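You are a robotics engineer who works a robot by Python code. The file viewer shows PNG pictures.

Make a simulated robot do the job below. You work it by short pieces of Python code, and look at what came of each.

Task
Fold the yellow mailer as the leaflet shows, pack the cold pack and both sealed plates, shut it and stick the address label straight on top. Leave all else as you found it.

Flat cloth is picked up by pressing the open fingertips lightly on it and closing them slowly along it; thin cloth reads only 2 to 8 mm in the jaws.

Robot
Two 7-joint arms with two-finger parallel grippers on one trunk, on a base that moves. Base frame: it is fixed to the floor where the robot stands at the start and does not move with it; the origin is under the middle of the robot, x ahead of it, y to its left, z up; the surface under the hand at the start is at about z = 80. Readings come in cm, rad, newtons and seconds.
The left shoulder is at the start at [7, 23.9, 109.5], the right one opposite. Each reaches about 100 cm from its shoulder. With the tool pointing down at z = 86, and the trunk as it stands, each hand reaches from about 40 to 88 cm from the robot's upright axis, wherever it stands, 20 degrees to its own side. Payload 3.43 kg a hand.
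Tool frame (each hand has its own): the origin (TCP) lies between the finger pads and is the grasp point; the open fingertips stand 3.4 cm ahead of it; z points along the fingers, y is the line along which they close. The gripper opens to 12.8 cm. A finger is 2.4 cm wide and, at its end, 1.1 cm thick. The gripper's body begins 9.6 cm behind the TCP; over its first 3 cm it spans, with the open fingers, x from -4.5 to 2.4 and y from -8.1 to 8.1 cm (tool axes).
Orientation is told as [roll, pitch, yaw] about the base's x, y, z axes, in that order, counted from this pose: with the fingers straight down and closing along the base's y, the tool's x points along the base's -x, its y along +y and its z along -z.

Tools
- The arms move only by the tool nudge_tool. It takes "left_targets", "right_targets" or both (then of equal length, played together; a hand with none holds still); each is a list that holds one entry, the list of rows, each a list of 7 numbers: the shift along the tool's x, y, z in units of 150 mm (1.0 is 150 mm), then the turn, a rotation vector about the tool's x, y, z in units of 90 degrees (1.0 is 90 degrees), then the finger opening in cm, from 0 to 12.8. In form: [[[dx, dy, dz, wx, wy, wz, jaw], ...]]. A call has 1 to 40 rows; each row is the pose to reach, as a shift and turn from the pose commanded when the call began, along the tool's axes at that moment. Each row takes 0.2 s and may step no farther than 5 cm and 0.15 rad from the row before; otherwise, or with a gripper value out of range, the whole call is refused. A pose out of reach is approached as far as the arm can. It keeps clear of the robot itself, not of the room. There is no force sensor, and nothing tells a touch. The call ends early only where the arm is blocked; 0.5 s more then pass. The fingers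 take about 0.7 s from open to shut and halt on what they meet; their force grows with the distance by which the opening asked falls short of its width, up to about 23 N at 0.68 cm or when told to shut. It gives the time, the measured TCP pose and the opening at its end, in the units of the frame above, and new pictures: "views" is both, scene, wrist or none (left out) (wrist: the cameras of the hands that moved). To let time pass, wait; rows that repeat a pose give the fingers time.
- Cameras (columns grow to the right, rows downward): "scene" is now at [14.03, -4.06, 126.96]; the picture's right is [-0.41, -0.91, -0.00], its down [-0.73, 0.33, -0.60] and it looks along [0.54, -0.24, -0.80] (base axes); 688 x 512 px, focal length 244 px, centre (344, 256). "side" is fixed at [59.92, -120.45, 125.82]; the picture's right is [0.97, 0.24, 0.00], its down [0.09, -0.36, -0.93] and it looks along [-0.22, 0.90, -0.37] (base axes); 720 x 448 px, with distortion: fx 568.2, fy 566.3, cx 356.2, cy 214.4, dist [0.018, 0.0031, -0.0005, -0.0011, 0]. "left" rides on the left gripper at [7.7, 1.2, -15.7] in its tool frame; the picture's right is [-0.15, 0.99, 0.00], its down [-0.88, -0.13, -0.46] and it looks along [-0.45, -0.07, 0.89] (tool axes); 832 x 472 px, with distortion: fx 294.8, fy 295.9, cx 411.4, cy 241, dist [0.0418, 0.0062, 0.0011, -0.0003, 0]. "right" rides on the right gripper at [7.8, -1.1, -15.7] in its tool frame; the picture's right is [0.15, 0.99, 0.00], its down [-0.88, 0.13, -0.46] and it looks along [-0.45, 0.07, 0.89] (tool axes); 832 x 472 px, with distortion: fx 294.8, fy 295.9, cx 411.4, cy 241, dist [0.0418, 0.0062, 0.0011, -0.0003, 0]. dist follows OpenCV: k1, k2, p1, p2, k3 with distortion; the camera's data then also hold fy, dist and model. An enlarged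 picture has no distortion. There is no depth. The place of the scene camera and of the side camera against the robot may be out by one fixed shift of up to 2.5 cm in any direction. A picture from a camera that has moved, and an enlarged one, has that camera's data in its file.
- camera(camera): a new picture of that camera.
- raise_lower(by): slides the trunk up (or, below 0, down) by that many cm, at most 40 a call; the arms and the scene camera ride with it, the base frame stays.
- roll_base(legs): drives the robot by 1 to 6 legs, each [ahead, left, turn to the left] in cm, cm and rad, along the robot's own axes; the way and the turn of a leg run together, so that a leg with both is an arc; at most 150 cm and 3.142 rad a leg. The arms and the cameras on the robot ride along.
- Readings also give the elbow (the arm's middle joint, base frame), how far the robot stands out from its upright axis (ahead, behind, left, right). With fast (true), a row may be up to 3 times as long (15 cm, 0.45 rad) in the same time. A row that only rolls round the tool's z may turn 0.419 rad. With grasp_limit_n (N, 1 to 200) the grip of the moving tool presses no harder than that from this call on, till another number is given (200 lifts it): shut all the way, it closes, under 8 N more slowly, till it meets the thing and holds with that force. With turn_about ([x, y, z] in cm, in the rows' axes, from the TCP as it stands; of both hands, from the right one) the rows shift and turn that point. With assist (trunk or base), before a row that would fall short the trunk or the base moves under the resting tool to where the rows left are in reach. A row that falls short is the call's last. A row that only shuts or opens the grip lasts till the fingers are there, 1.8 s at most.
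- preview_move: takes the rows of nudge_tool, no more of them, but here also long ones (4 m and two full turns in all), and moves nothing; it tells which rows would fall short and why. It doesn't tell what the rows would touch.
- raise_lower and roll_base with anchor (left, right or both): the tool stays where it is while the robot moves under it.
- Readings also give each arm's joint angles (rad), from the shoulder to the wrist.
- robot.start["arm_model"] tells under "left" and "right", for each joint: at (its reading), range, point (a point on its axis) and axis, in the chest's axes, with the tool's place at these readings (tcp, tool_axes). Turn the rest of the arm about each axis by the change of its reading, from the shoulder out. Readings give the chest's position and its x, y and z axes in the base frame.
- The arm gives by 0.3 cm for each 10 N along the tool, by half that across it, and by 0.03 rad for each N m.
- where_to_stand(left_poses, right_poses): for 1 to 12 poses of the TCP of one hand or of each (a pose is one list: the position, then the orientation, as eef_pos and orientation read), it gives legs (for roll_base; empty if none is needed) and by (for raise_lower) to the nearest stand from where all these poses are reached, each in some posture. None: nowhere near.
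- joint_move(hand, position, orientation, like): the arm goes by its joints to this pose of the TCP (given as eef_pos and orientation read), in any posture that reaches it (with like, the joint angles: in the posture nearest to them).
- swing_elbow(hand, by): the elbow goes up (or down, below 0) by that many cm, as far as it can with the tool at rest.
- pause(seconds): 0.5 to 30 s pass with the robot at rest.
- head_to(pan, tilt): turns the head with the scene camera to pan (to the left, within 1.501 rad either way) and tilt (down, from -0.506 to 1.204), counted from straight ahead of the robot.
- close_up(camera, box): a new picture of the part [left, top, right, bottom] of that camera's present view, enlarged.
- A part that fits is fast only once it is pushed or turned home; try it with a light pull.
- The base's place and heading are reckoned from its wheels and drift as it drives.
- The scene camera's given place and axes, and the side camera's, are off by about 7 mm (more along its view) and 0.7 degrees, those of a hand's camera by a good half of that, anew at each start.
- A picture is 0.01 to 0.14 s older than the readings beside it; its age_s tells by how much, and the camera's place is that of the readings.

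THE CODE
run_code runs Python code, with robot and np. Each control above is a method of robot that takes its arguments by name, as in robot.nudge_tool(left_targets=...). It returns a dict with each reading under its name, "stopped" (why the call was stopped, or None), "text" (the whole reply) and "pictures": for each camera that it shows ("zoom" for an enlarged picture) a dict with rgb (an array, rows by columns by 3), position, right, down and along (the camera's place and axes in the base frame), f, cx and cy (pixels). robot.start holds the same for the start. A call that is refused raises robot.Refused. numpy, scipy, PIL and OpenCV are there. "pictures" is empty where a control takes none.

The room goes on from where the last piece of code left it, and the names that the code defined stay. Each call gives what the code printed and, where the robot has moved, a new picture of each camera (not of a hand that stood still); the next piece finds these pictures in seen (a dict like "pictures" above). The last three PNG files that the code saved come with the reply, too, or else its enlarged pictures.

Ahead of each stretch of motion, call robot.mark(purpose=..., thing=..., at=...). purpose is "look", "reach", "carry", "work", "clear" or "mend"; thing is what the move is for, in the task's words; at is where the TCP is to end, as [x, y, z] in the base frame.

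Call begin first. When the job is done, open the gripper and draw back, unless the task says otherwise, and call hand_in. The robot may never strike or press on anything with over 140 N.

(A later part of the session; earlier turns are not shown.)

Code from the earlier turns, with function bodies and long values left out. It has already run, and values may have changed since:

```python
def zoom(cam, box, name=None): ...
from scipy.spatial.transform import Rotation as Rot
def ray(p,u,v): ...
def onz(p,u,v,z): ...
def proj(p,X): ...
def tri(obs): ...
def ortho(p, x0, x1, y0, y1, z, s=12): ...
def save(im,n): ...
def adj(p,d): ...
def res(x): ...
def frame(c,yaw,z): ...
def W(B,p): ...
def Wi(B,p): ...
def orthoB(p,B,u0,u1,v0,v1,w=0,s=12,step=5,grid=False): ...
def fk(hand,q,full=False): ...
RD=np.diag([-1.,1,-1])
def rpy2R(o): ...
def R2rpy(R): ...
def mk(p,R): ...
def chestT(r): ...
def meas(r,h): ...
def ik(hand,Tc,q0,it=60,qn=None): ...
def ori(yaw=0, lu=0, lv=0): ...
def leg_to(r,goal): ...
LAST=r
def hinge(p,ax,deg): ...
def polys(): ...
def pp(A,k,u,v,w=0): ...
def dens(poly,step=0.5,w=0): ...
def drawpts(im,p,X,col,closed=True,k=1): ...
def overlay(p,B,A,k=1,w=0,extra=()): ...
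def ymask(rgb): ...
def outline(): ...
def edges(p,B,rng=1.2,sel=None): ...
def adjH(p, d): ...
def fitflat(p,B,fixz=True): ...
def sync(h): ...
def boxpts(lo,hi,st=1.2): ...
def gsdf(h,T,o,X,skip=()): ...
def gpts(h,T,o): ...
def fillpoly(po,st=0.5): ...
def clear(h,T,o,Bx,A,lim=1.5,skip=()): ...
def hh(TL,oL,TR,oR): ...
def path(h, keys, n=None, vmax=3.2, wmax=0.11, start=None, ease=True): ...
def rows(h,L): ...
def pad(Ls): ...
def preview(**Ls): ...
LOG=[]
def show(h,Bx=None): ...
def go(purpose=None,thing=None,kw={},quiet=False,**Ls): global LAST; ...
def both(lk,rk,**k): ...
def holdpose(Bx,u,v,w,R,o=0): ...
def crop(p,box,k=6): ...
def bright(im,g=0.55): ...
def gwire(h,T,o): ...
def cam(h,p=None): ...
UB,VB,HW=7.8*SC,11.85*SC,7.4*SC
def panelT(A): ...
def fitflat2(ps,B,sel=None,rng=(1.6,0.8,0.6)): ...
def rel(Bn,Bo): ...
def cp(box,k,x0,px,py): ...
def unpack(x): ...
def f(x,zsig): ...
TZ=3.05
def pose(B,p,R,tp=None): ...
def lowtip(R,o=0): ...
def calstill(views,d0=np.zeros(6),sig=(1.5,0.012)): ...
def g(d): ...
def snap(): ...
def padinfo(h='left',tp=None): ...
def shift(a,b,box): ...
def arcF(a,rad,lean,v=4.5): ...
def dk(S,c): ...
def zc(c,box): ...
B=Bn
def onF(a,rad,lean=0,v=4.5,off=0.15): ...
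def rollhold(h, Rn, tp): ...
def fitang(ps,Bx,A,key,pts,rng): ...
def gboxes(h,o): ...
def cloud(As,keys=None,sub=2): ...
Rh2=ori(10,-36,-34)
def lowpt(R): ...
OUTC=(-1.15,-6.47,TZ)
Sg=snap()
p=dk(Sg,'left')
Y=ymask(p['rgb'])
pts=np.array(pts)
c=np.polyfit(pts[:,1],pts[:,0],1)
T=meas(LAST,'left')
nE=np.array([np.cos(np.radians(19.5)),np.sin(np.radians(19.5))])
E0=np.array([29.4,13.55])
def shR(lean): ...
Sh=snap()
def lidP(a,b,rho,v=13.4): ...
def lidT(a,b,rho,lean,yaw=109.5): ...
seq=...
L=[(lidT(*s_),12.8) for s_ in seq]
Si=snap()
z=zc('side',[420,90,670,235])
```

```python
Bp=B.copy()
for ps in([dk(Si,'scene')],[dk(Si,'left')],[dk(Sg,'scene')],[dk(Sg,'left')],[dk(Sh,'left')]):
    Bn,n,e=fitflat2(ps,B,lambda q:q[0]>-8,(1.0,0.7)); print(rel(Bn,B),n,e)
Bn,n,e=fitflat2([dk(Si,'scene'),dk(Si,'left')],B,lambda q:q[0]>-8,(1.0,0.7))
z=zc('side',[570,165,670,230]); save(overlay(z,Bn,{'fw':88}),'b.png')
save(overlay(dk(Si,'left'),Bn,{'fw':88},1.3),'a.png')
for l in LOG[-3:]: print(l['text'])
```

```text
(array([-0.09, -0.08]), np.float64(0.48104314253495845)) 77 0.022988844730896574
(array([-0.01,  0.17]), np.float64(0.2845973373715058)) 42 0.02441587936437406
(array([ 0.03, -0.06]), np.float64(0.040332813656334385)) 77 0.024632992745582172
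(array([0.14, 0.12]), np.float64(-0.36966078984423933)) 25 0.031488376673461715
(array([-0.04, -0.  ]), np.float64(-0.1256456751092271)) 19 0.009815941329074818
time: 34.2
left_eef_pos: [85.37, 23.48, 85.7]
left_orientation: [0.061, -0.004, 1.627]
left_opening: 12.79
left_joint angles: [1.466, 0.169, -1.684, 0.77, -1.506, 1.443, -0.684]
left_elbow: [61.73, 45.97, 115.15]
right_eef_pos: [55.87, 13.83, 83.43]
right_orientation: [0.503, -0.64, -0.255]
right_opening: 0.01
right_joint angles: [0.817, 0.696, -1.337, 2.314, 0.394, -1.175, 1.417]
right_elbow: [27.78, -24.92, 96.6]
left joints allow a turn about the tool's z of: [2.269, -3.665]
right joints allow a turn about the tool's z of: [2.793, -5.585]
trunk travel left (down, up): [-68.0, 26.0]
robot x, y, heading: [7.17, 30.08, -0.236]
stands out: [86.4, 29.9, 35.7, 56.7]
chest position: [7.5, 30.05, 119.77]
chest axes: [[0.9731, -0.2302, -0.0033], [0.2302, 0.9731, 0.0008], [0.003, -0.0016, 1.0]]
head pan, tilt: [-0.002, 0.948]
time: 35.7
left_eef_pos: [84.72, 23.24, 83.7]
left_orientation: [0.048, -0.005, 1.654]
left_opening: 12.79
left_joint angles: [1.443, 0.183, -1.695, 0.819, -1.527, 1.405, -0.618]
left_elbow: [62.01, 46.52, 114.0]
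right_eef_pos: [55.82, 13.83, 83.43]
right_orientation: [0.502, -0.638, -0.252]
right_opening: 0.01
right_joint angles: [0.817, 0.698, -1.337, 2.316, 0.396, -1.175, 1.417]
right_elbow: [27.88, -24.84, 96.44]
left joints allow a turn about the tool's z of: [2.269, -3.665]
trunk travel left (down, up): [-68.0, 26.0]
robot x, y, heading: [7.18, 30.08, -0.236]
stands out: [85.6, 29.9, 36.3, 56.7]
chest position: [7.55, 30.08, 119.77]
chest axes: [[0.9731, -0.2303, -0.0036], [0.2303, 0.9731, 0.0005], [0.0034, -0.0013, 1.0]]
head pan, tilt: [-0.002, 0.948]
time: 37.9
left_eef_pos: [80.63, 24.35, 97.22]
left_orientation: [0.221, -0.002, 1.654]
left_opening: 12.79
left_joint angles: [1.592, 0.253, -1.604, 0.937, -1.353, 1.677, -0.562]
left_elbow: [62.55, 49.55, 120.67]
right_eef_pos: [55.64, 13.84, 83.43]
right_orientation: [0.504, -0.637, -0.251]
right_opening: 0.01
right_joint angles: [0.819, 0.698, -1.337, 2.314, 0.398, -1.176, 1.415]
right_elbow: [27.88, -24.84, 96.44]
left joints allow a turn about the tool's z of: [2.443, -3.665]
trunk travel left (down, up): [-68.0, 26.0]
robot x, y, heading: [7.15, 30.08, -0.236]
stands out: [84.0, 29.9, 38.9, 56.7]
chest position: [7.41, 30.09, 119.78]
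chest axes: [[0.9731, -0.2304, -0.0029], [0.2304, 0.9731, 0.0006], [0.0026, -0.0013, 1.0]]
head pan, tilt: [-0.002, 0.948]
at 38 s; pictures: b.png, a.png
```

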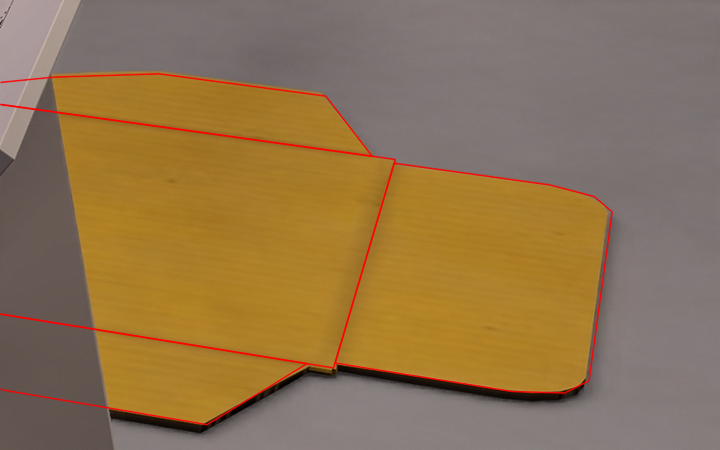

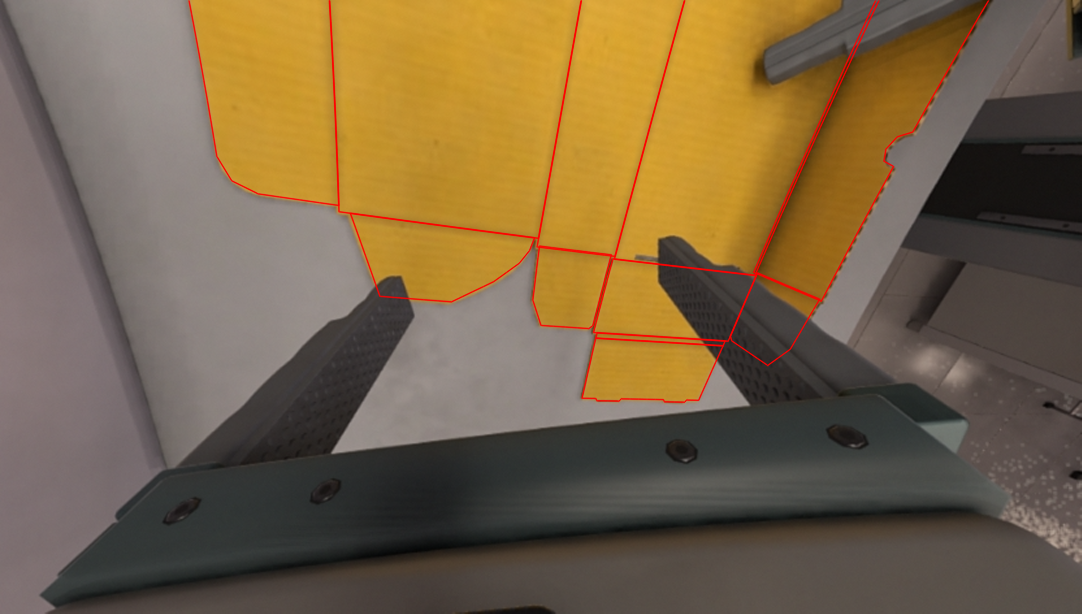

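```python
B=Bn
p=dk(Si,'left'); print(Wi(B,onz(p,268,166,B[2,3])),Wi(B,onz(p,285,212,B[2,3])))
L=path('left',[(pose(B,np.r_[E0+nE*0.3,5],shR(6),OUTC),12.8),(pose(B,np.r_[E0+nE*0.7,0.8],shR(3.5),OUTC),12.8)])
L+=[(pose(B,np.r_[E0+nE*d,w],shR(3.5),OUTC),12.8) for d,w in[(0.6,0.1),(0.45,-0.35),(0.15,-0.45),(-0.2,-0.43),(-0.55,-0.38)]]
r=go('mend','yellow mailer lid and back wall',left=L); padinfo(tp=OUTC); show('right')
zoom('left',[260,170,380,290],'a.png')
L=[(pose(B,np.r_[E0+nE*d,w],shR(3.5),OUTC),12.8) for d,w in[(-0.62,-0.25),(-0.68,0.0),(-0.72,0.4),(-0.76,0.9),(-0.82,1.4)]]
r=go('work','yellow mailer lid and back wall',left=L); padinfo(tp=OUTC); show('right')
Sj=snap()
zoom('left',[260,170,380,290],'b.png');z=zc('side',[560,140,670,230]); save(overlay(z,B,{'fw':88,'lid':7}),'c.png')
```

```text
[30.14 11.2   0.  ] [28.61 15.78  0.  ]
t 40.6 rows 11 chest z 119.8
left tip(box) [23.5  10.44  0.  ] meas-cmd [ 0.32  0.31 -0.01] rot [ 0.31 -0.87  0.26] jaw 12.79 q [ 1.44  0.2  -1.69  0.85 -1.54  1.41 -0.59]
left pad [29.19 13.71 -0.29] cmd [28.88 13.37 -0.38]
right tip(box) [-0.37 -4.64  0.61] meas-cmd [-0.15  0.05  0.94] rot [ 0.25 -0.19  0.03] jaw 0.01 q [ 0.82  0.7  -1.34  2.32  0.4  -1.18  1.42]
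t 42.0 rows 5 chest z 119.8
left tip(box) [23.42 10.43  1.81] meas-cmd [0.49 0.39 0.02] rot [ 0.61 -1.19  0.49] jaw 12.79 q [ 1.47  0.22 -1.68  0.9  -1.54  1.42 -0.56]
left pad [29.1  13.72  1.57] cmd [28.63 13.28  1.4 ]
right tip(box) [-0.41 -4.64  0.6 ] meas-cmd [-0.19  0.05  0.93] rot [ 0.25 -0.08  0.03] jaw 0.01 q [ 0.82  0.7  -1.34  2.32  0.4  -1.18  1.42]
at 42 s; pictures: scene, left, side, a.png, b.png, c.png
```

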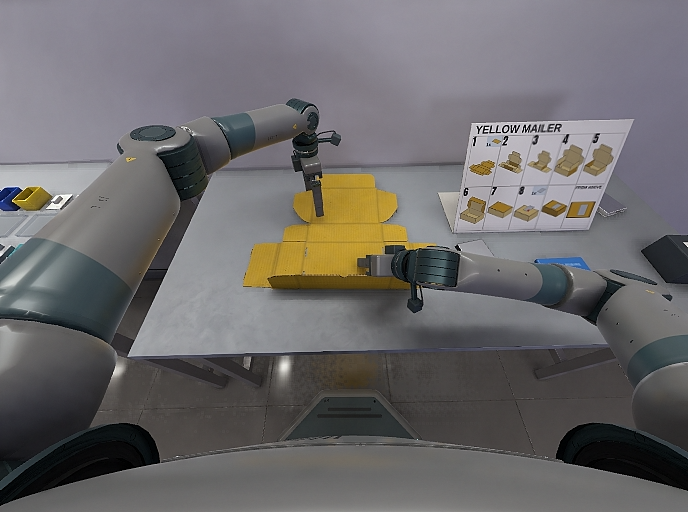

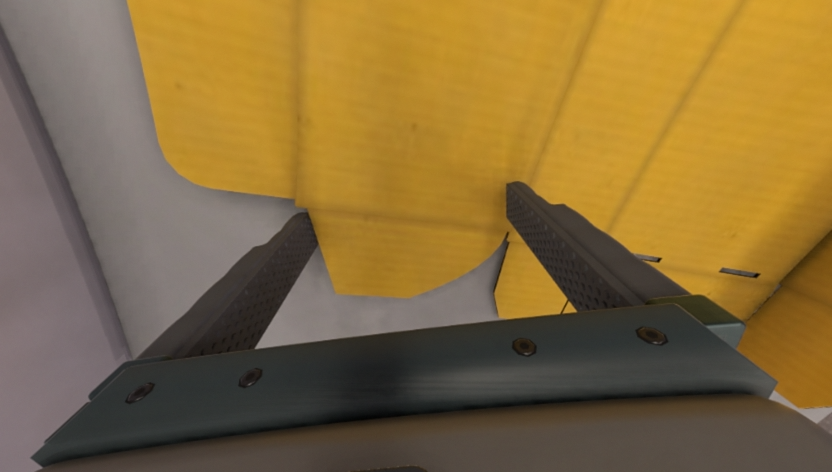

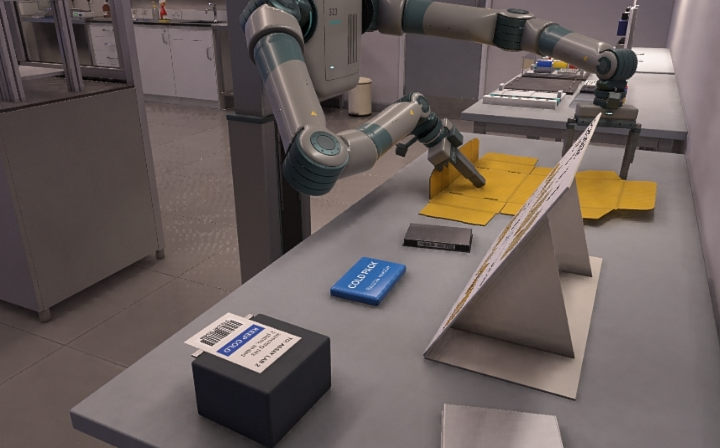

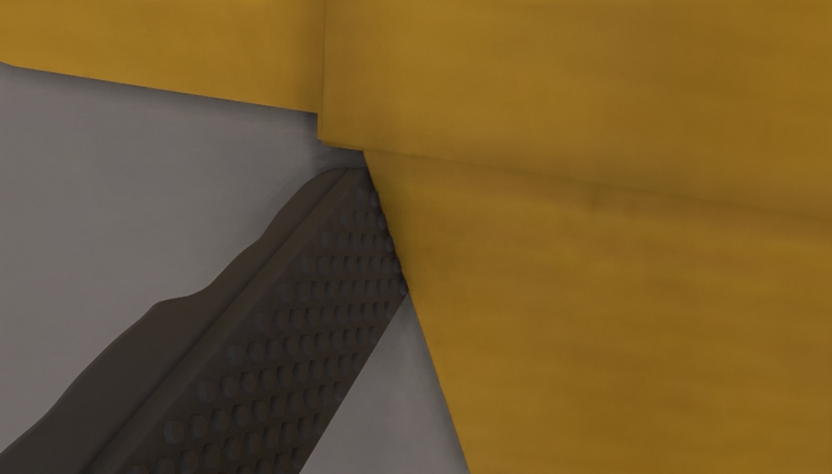

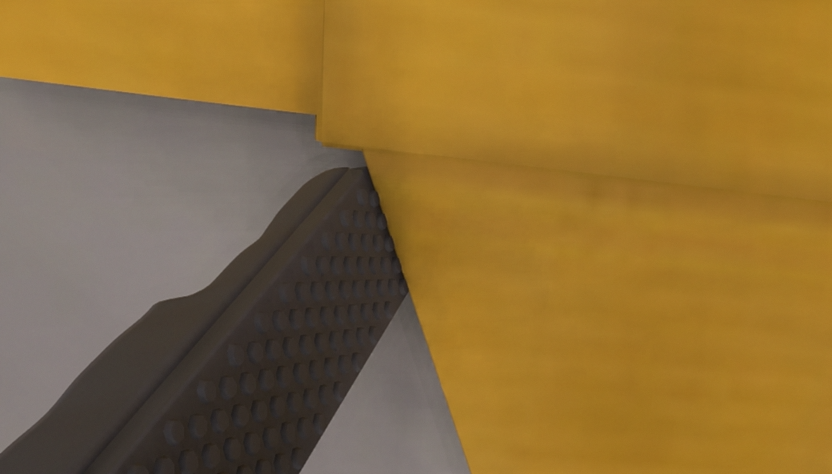

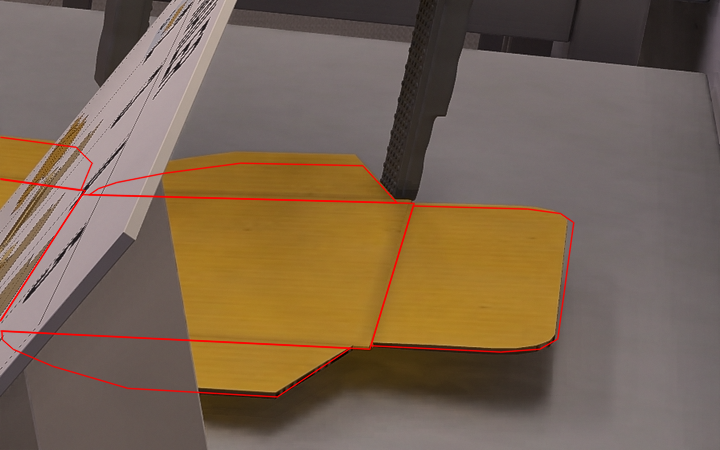

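```python
def lidP(a,b,rho,v=13.28):
    a_,p_=np.radians(a),np.radians(a+b)
    return [UB+HW*np.cos(a_)+rho*np.cos(p_),v,-0.3+HW*np.sin(a_)+rho*np.sin(p_)]
seq=[(0,9.5,13.39,3.5),(0,13,13.39,4),(0.5,16.5,13.39,4.5),(2,19,13.39,5),(4.5,20.5,13.39,5.5),(7,21.5,13.39,6),(9,22,13.39,6)]
L=[(lidT(*s_),12.8) for s_ in seq]
r=go('work','yellow mailer lid and back wall',left=L); padinfo(tp=OUTC); show('right')
Sj=snap()
A={'fw':88,'bw':5,'lid':28}
zoom('left',[260,170,380,290],'b.png');z=zc('side',[480,90,670,235]); save(overlay(z,B,A),'c.png')
save(overlay(dk(Sj,'left'),B,A,1.3),'a.png')
```

```text
t 43.8 rows 7 chest z 119.8
left tip(box) [21.29 10.46  8.66] meas-cmd [0.23 0.41 0.22] rot [ 0.39 -1.6   0.55] jaw 12.79 q [ 1.55  0.27 -1.65  1.01 -1.48  1.52 -0.5 ]
left pad [26.95 13.75  8.16] cmd [26.74 13.28  7.77]
right tip(box) [-0.39 -4.61  0.7 ] meas-cmd [-0.18  0.07  1.03] rot [ 0.25 -0.08  0.03] jaw 0.01 q [ 0.82  0.7  -1.34  2.32  0.4  -1.18  1.42]
at 44 s; pictures: scene, left, side, b.png, c.png, a.png
```

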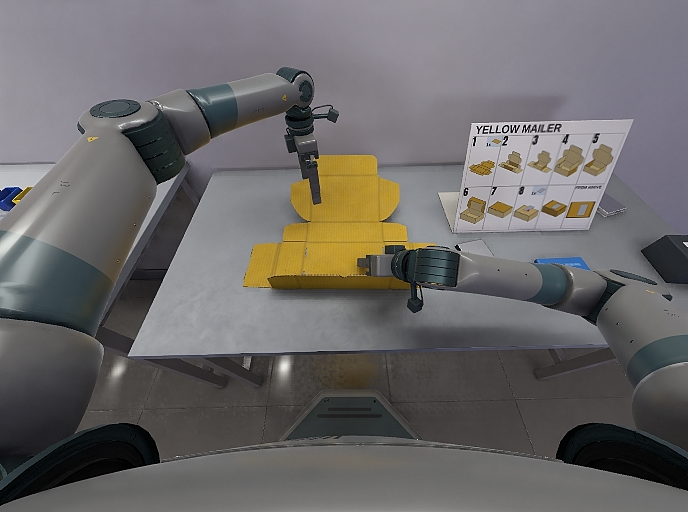

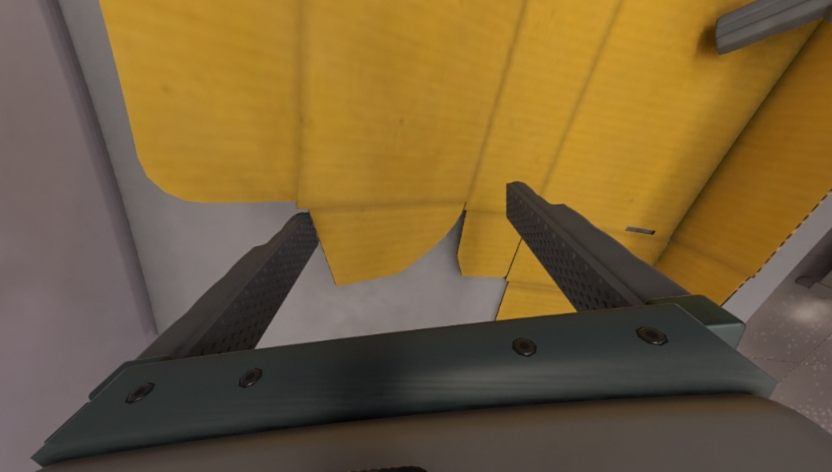

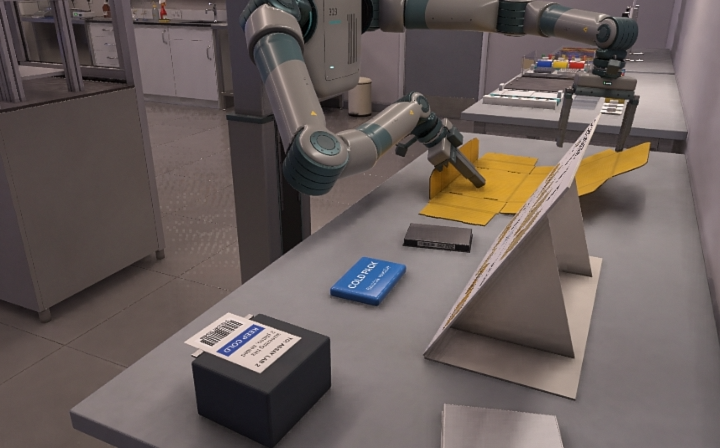

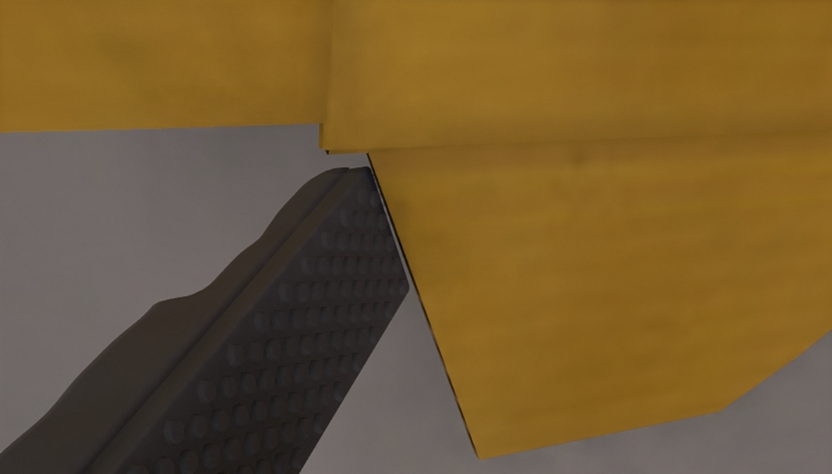

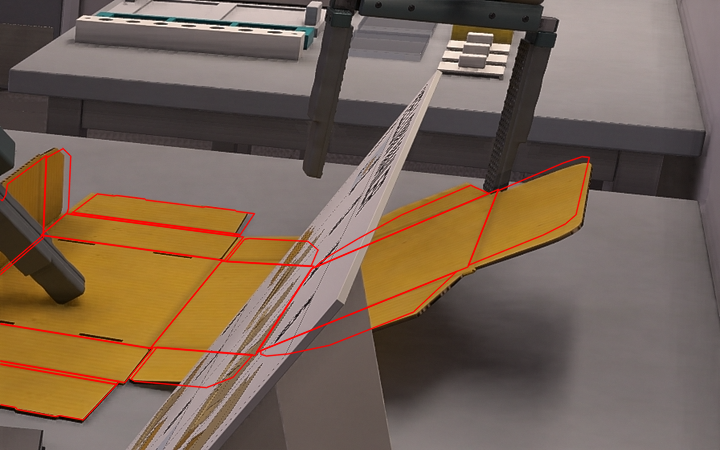

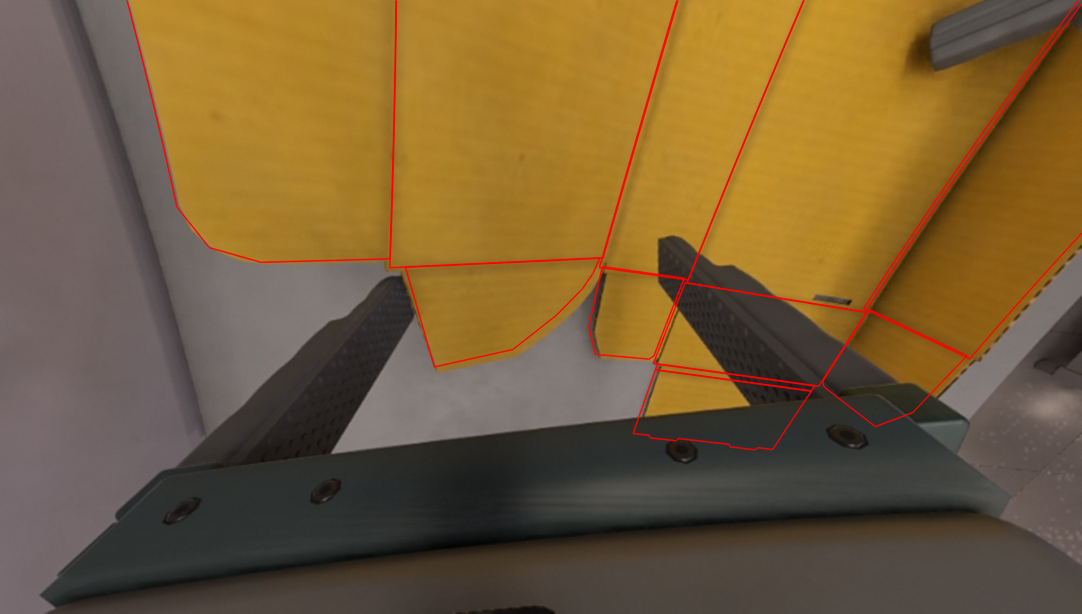

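```python
seq=[(12,22.5,13.39,7),(16,23,13.39,9),(20,23.5,13.39,11),(24,24,13.39,13),(28,24.5,13.39,15),(32,25,13.39,17),(35,25.5,13.39,18)]
L=[(lidT(*s_),12.8) for s_ in seq]
r=go('work','yellow mailer lid and back wall',left=L); padinfo(tp=OUTC); show('right')
Sj=snap()
A={'fw':86,'bw':28,'lid':36}
zoom('left',[260,170,380,290],'b.png');z=zc('side',[480,60,670,235]); save(overlay(z,B,A),'c.png')
save(overlay(dk(Sj,'left'),B,A,1.3),'a.png')
```

```text
t 45.8 rows 7 chest z 119.73
left tip(box) [14.93 10.14 17.86] meas-cmd [-0.25  0.    0.23] rot [ 0.18 -0.43  0.05] jaw 12.79 q [ 1.63  0.32 -1.56  1.07 -1.27  1.76 -0.46]
left pad [20.36 13.3  15.93] cmd [20.59 13.28 15.64]
right tip(box) [-0.38 -4.61  0.71] meas-cmd [-0.17  0.07  1.04] rot [ 0.29 -0.25 -0.05] jaw 0.01 q [ 0.82  0.7  -1.34  2.31  0.4  -1.18  1.42]
at 46 s; pictures: scene, left, side, b.png, c.png, a.png
```

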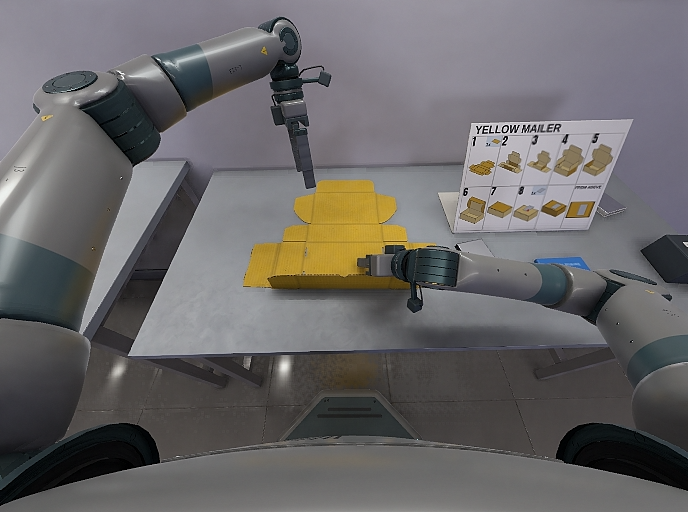

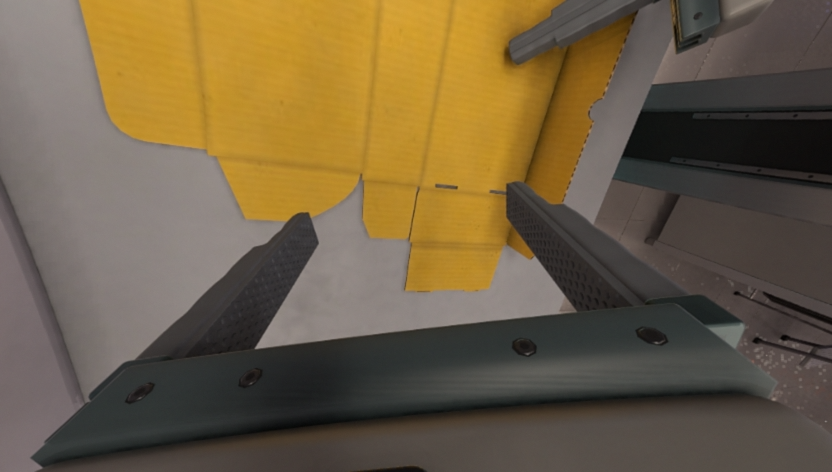

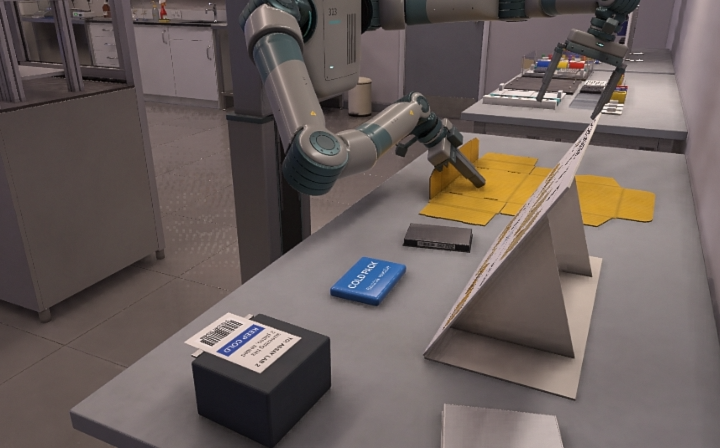

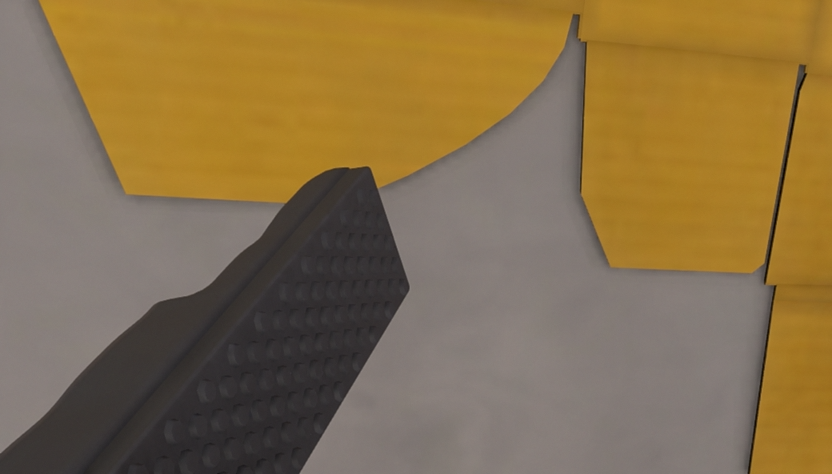

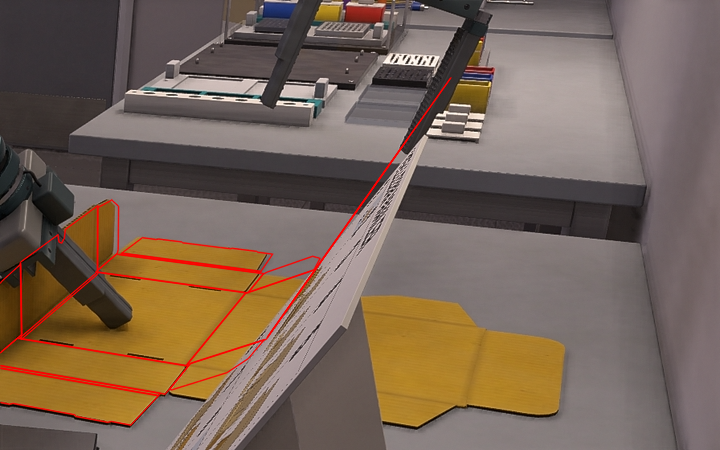

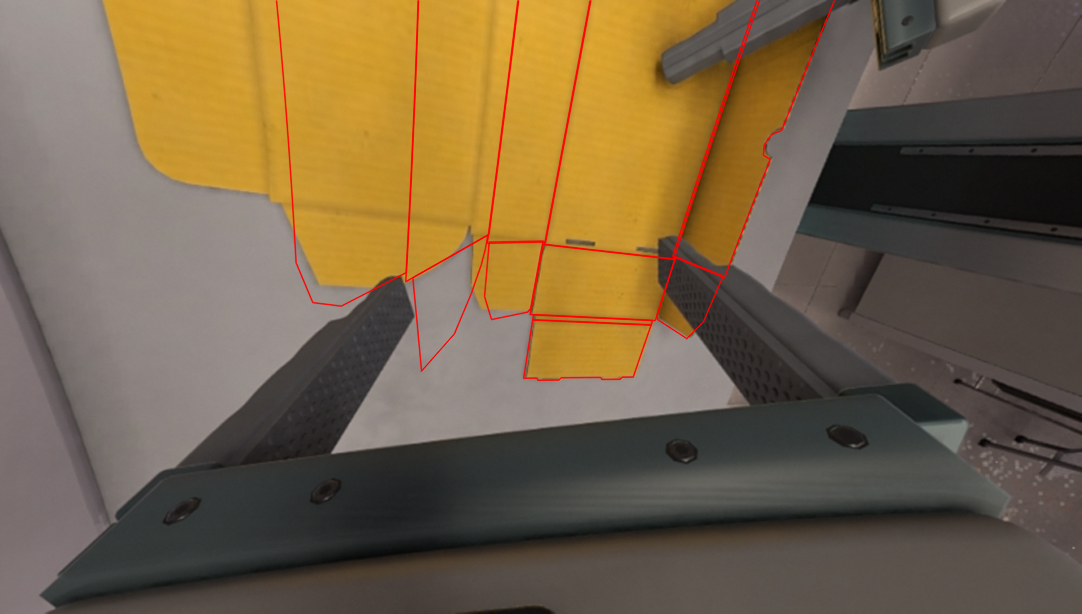

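```python
Bn,n,e=fitflat2([dk(Sj,'scene'),dk(Sj,'left')],B,lambda q:q[0]>-8,(1.0,0.7)); print(rel(Bn,B),n,e); B=Bn
p=dk(Sj,'left'); print(Wi(B,onz(p,217,156,B[2,3])),Wi(B,onz(p,244,219,B[2,3])))
def Rg(psi,back,side):
    return Rot.from_euler('z',90+psi,degrees=True).as_matrix()@RD@Rot.from_euler('x',-back,degrees=True).as_matrix()@Rot.from_euler('y',side,degrees=True).as_matrix()
print('body dir',-Rg(0,20,0)[:,2],-Rg(0,0,20)[:,2])
INC=(1.15,-6.47,TZ)
```

```text
(array([-0.09, -0.08]), np.float64(0.5238161816787774)) 127 0.02662416772839464
[30.14 11.03  0.  ] [28.06 17.62  0.  ]
body dir [ 0.34 -0.    0.94] [0.   0.34 0.94]
at 46 s; pictures: none, as the robot has not moved
```

```python
Ein=np.array([30.1,11.55])
R0=Rg(14,3.5,0)
L=path('left',[(pose(B,np.r_[Ein+nE*0.0,5],Rg(15,7,0),INC),12.8),(pose(B,np.r_[Ein+nE*0.7,0.8],R0,INC),12.8)])
L+=[(pose(B,np.r_[Ein+nE*d,w],R0,INC),12.8) for d,w in[(0.6,0.1),(0.45,-0.38),(0.15,-0.48),(-0.2,-0.46),(-0.55,-0.42),(-0.62,-0.28),(-0.68,0.0),(-0.72,0.4),(-0.76,0.9)]]
def lidP(a,b,rho,v):
    a_,p_=np.radians(a),np.radians(a+b)
    return [UB+HW*np.cos(a_)+rho*np.cos(p_),v,-0.3+HW*np.sin(a_)+rho*np.sin(p_)]
RHO=14.08
L+=[(pose(B,lidP(0,b,RHO,11.28),R0,INC),12.8) for b in(7.5,10.5,13.5,16,18)]
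r=go('mend','yellow mailer lid and back wall',left=L); padinfo(tp=INC); show('right')
Sj=snap()
A={'fw':86,'bw':0,'lid':19}
zoom('left',[275,185,345,265],'b.png');z=zc('side',[580,130,660,200]); save(overlay(z,B,A),'c.png')
```

```text
t 50.6 rows 22 chest z 119.81
left tip(box) [22.62 11.18  4.66] meas-cmd [0.42 0.35 0.21] rot [ 0.61 -1.45  0.82] jaw 12.79 q [ 1.5   0.27 -1.67  1.   -1.54  1.46 -0.59]
left pad [29.16 11.73  4.44] cmd [28.74 11.28  4.05]
right tip(box) [-0.36 -4.53  0.7 ] meas-cmd [-0.2   0.07  1.03] rot [ 0.11 -0.02 -0.02] jaw 0.01 q [ 0.82  0.7  -1.34  2.32  0.4  -1.18  1.42]
at 51 s; pictures: scene, left, side, b.png, c.png
```

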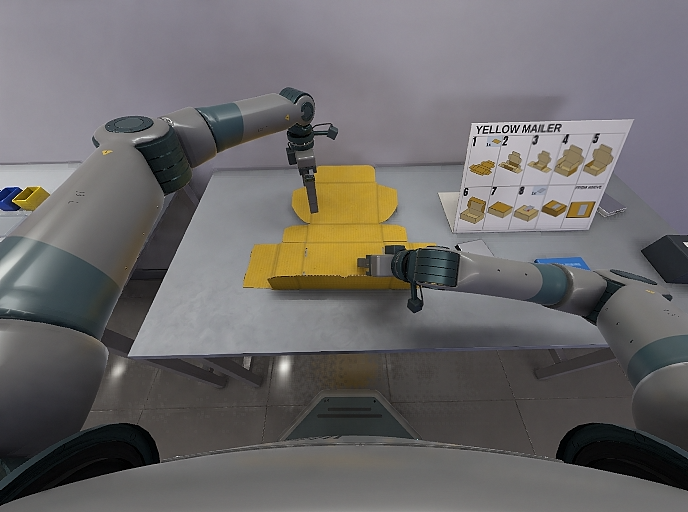

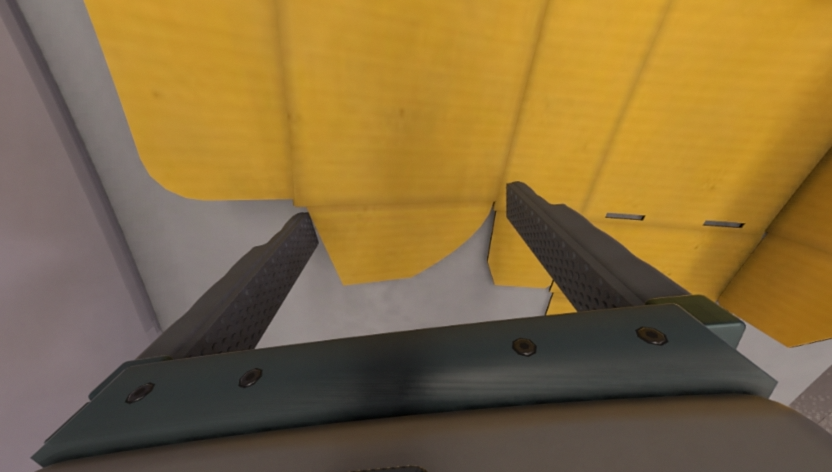

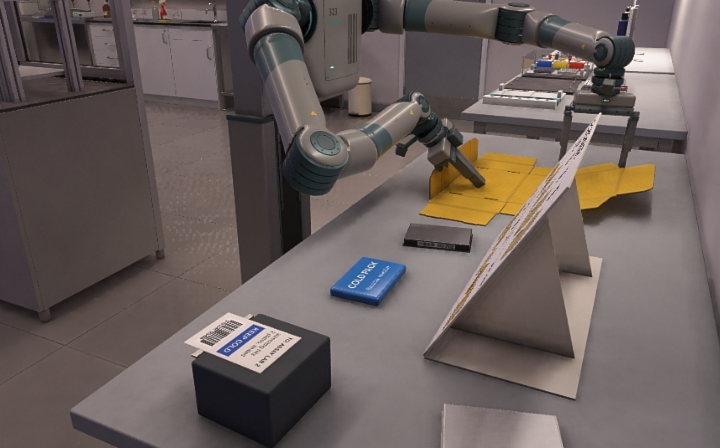

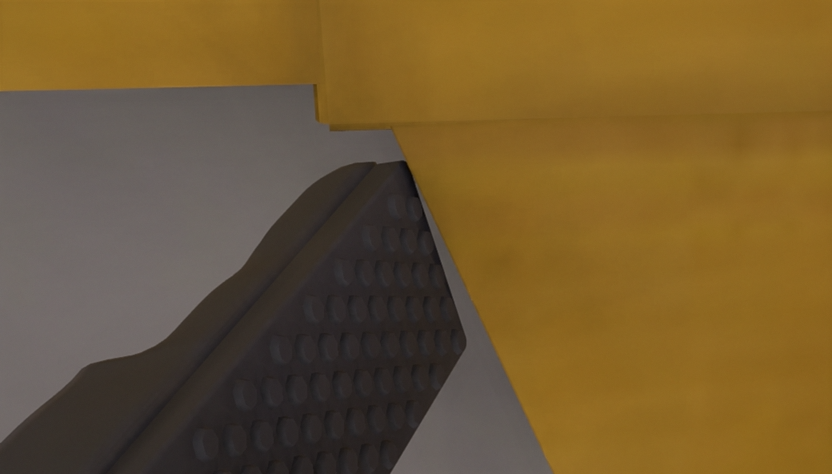

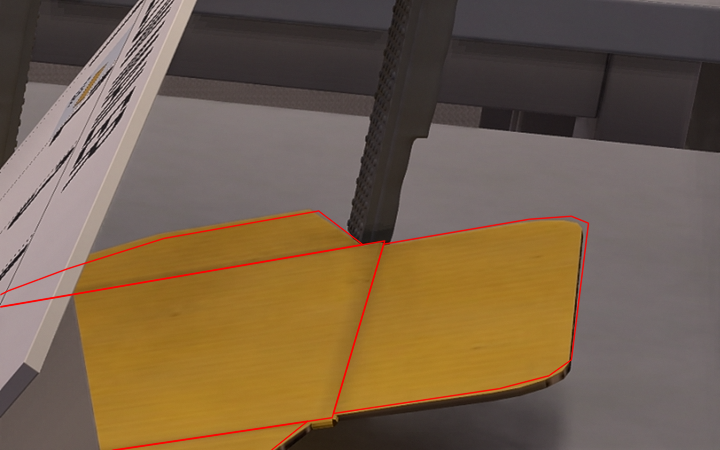

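```python
Pin=np.array(lidP(0,18,RHO,11.28))
L=[(pose(B,Pin,Rg(np.interp(t,[0,1],[14,12.5]),np.interp(t,[0,1],[3.5,11]),28*t),INC),12.8) for t in np.linspace(0,1,8)[1:]]
L+=[(pose(B,Pin,Rg(ps,11,28),INC),12.8) for ps in(15,17.2)]
e=np.array([-0.325,0.94,-0.094]); et=Rg(17.2,11,28).T@e; k=-2.3/et[0]; OUT2=np.array(INC)+k*et; print(et,OUT2); OUT2[1]=-6.47
Pout=Wi(B,W(L[-1][0],OUT2)); print(Pout)
L+=[(pose(B,Pout,Rg(ps,bk,28),OUT2),12.8) for ps,bk in[(20,13),(22.5,16),(24,19)]]
preview(left=L)
r=go('work','yellow mailer lid and back wall',left=L); padinfo(tp=OUT2); show('right')
Sj=snap()
A={'fw':86,'bw':0,'lid':19}
zoom('left',[275,185,345,265],'b.png');z=zc('side',[580,130,660,200]); save(overlay(z,B,A),'c.png')
```

```text
[-0.92  0.01 -0.38] [-1.15 -6.44  2.1 ]
[27.97 13.63  3.81]
every row is in reach
t 53.4 rows 12 chest z 119.97
left tip(box) [22.78  9.73  5.69] meas-cmd [-0.11 -0.04  0.05] rot [ 0.24  0.05 -0.21] jaw 12.79 q [ 1.36  0.42 -1.45  0.93 -1.19  1.3  -0.68]
left pad [27.87 13.58  3.87] cmd [27.97 13.63  3.81]
right tip(box) [-0.34 -4.51  0.7 ] meas-cmd [-0.17  0.1   1.03] rot [ 0.34 -0.02  0.04] jaw 0.01 q [ 0.82  0.7  -1.34  2.31  0.4  -1.17  1.42]
at 53 s; pictures: scene, left, side, b.png, c.png
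```

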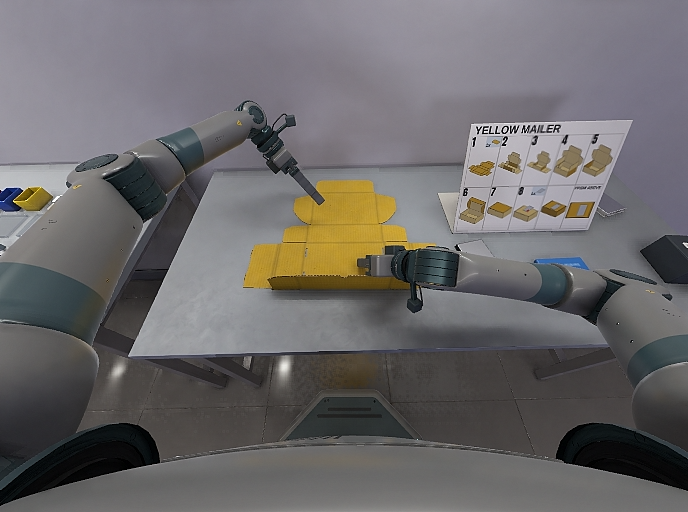

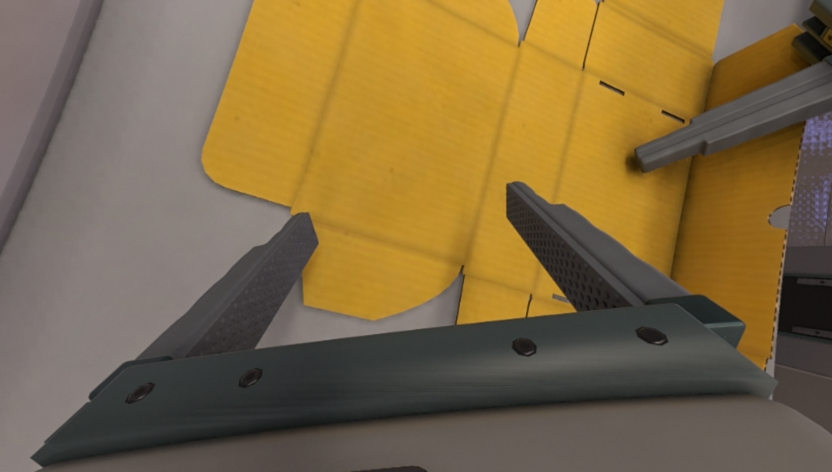

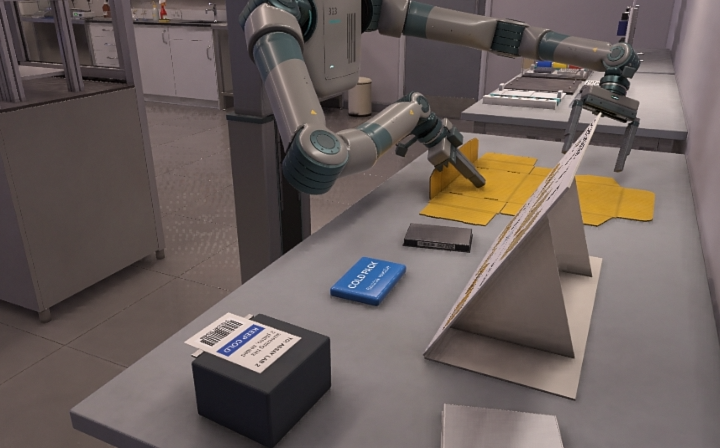

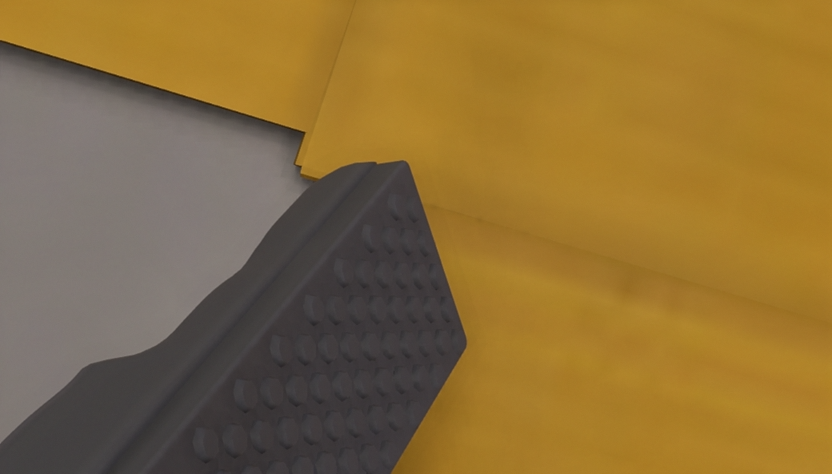

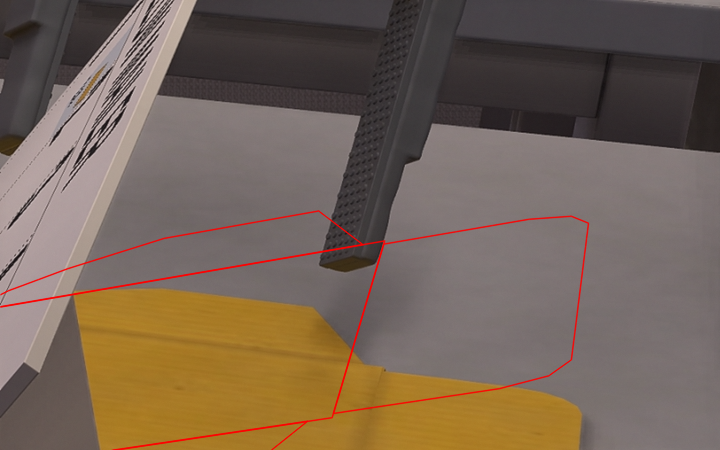

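```python
Bn,n,e=fitflat2([dk(Sj,'scene'),dk(Sj,'left')],B,lambda q:q[0]>-8,(1.0,0.7)); print(rel(Bn,B),n,e); B=Bn
Rp=ori(90,0,0)
rk=[(pose(B,[-1.0,-5.2,3.0],Rh2),0),(pose(B,[-3.5,-5.5,9.0],ori(35,-20,-18)),2.5),(pose(B,[-7.7,-5,10.0],ori(84,-2,-2)),5)]
RL=Rg(-8,0,68)
lk=[(pose(B,[19,17,7],Rg(10,10,45)),7),(pose(B,[13.2,22.5,3.6],RL),0)]
M=both(lk,rk); print(len(M['left']))
print([clear('right',T,j,B,{'fw':90},0.6) for T,j in M['right']])
print([clear('left',T,j,B,{'fw':90},0.6) for T,j in M['left']])
print(Wi(B,gpts('left',*M['left'][-1]))[:,2].min())
preview(**M)
q,e,a=ik('left',np.linalg.inv(chestT(LAST))@M['left'][-1][0],LAST['left_joint angles']); print(q,e,Wi(B,W(chestT(LAST),fk('left',q,True)[1][[3,5]])))
```

```text
(array([-0.08, -0.02]), np.float64(0.48028133984812454)) 106 0.03830950617767748
18
[{'base': (0.38, 'tip'), 'eFR': (0.14, 'body')}, {}, {}, {}, {}, {}, {}, {}, {}, {}, {}, {}, {}, {}, {}, {}, {}, {}]
[{}, {}, {}, {}, {}, {}, {}, {}, {}, {}, {}, {}, {}, {}, {}, {}, {}, {}]
2.4873793745198465
every row is in reach
[ 1.02  0.71 -1.17  0.9  -0.71  1.48 -1.79] 2.2748467065386707e-14 [[-15.97  48.61  22.41]
 [ 16.64  46.97  13.58]]
at 53 s; pictures: scene, side
```

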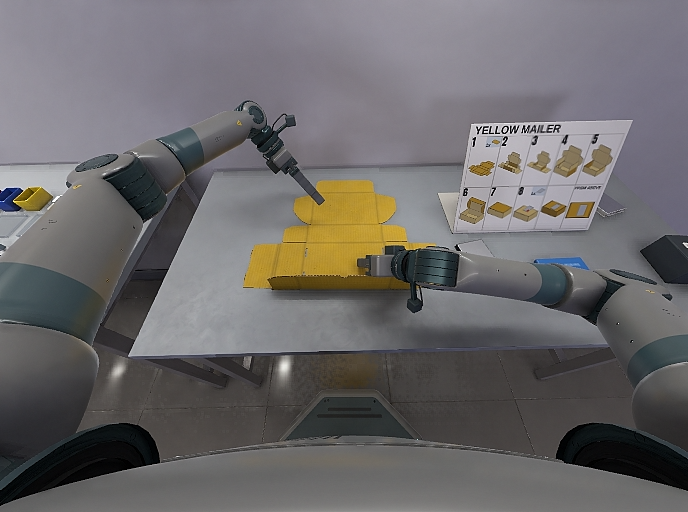

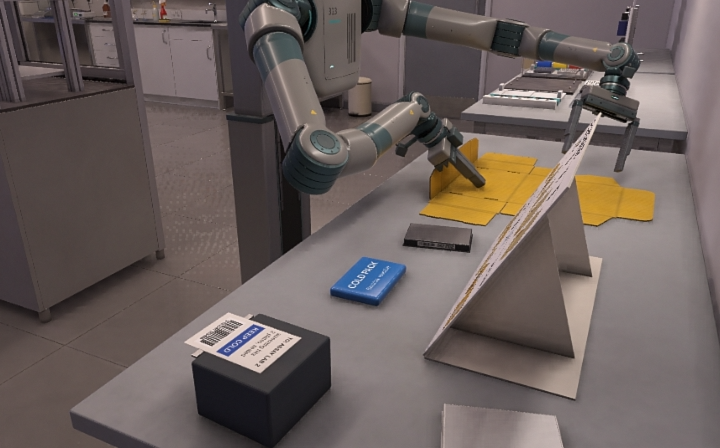

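```python
r=go('mend','yellow mailer front wall',right=M['right'],left=M['left'])
Sk=snap()
z=zc('side',[400,120,520,215]); save(overlay(z,B,{'fw':90}),'b.png')
save(overlay(dk(Sk,'right'),B,{'fw':90},1.3),'a.png')
```

```text
t 58.1 rows 18 chest z 119.87
right tip(box) [-7.58 -4.92 10.28] meas-cmd [0.12 0.08 0.28] rot [-0.17  0.19 -0.08] jaw 5.06 q [ 1.45  0.42 -1.5   2.19  1.45 -1.62  0.3 ]
left tip(box) [13.16 22.58  3.56] meas-cmd [-0.04  0.08 -0.04] rot [ 0.12 -0.3   0.17] jaw 0.0 q [ 0.97  0.72 -1.06  0.96 -0.79  1.48 -1.74]
at 58 s; pictures: scene, right, left, side, b.png, a.png
```

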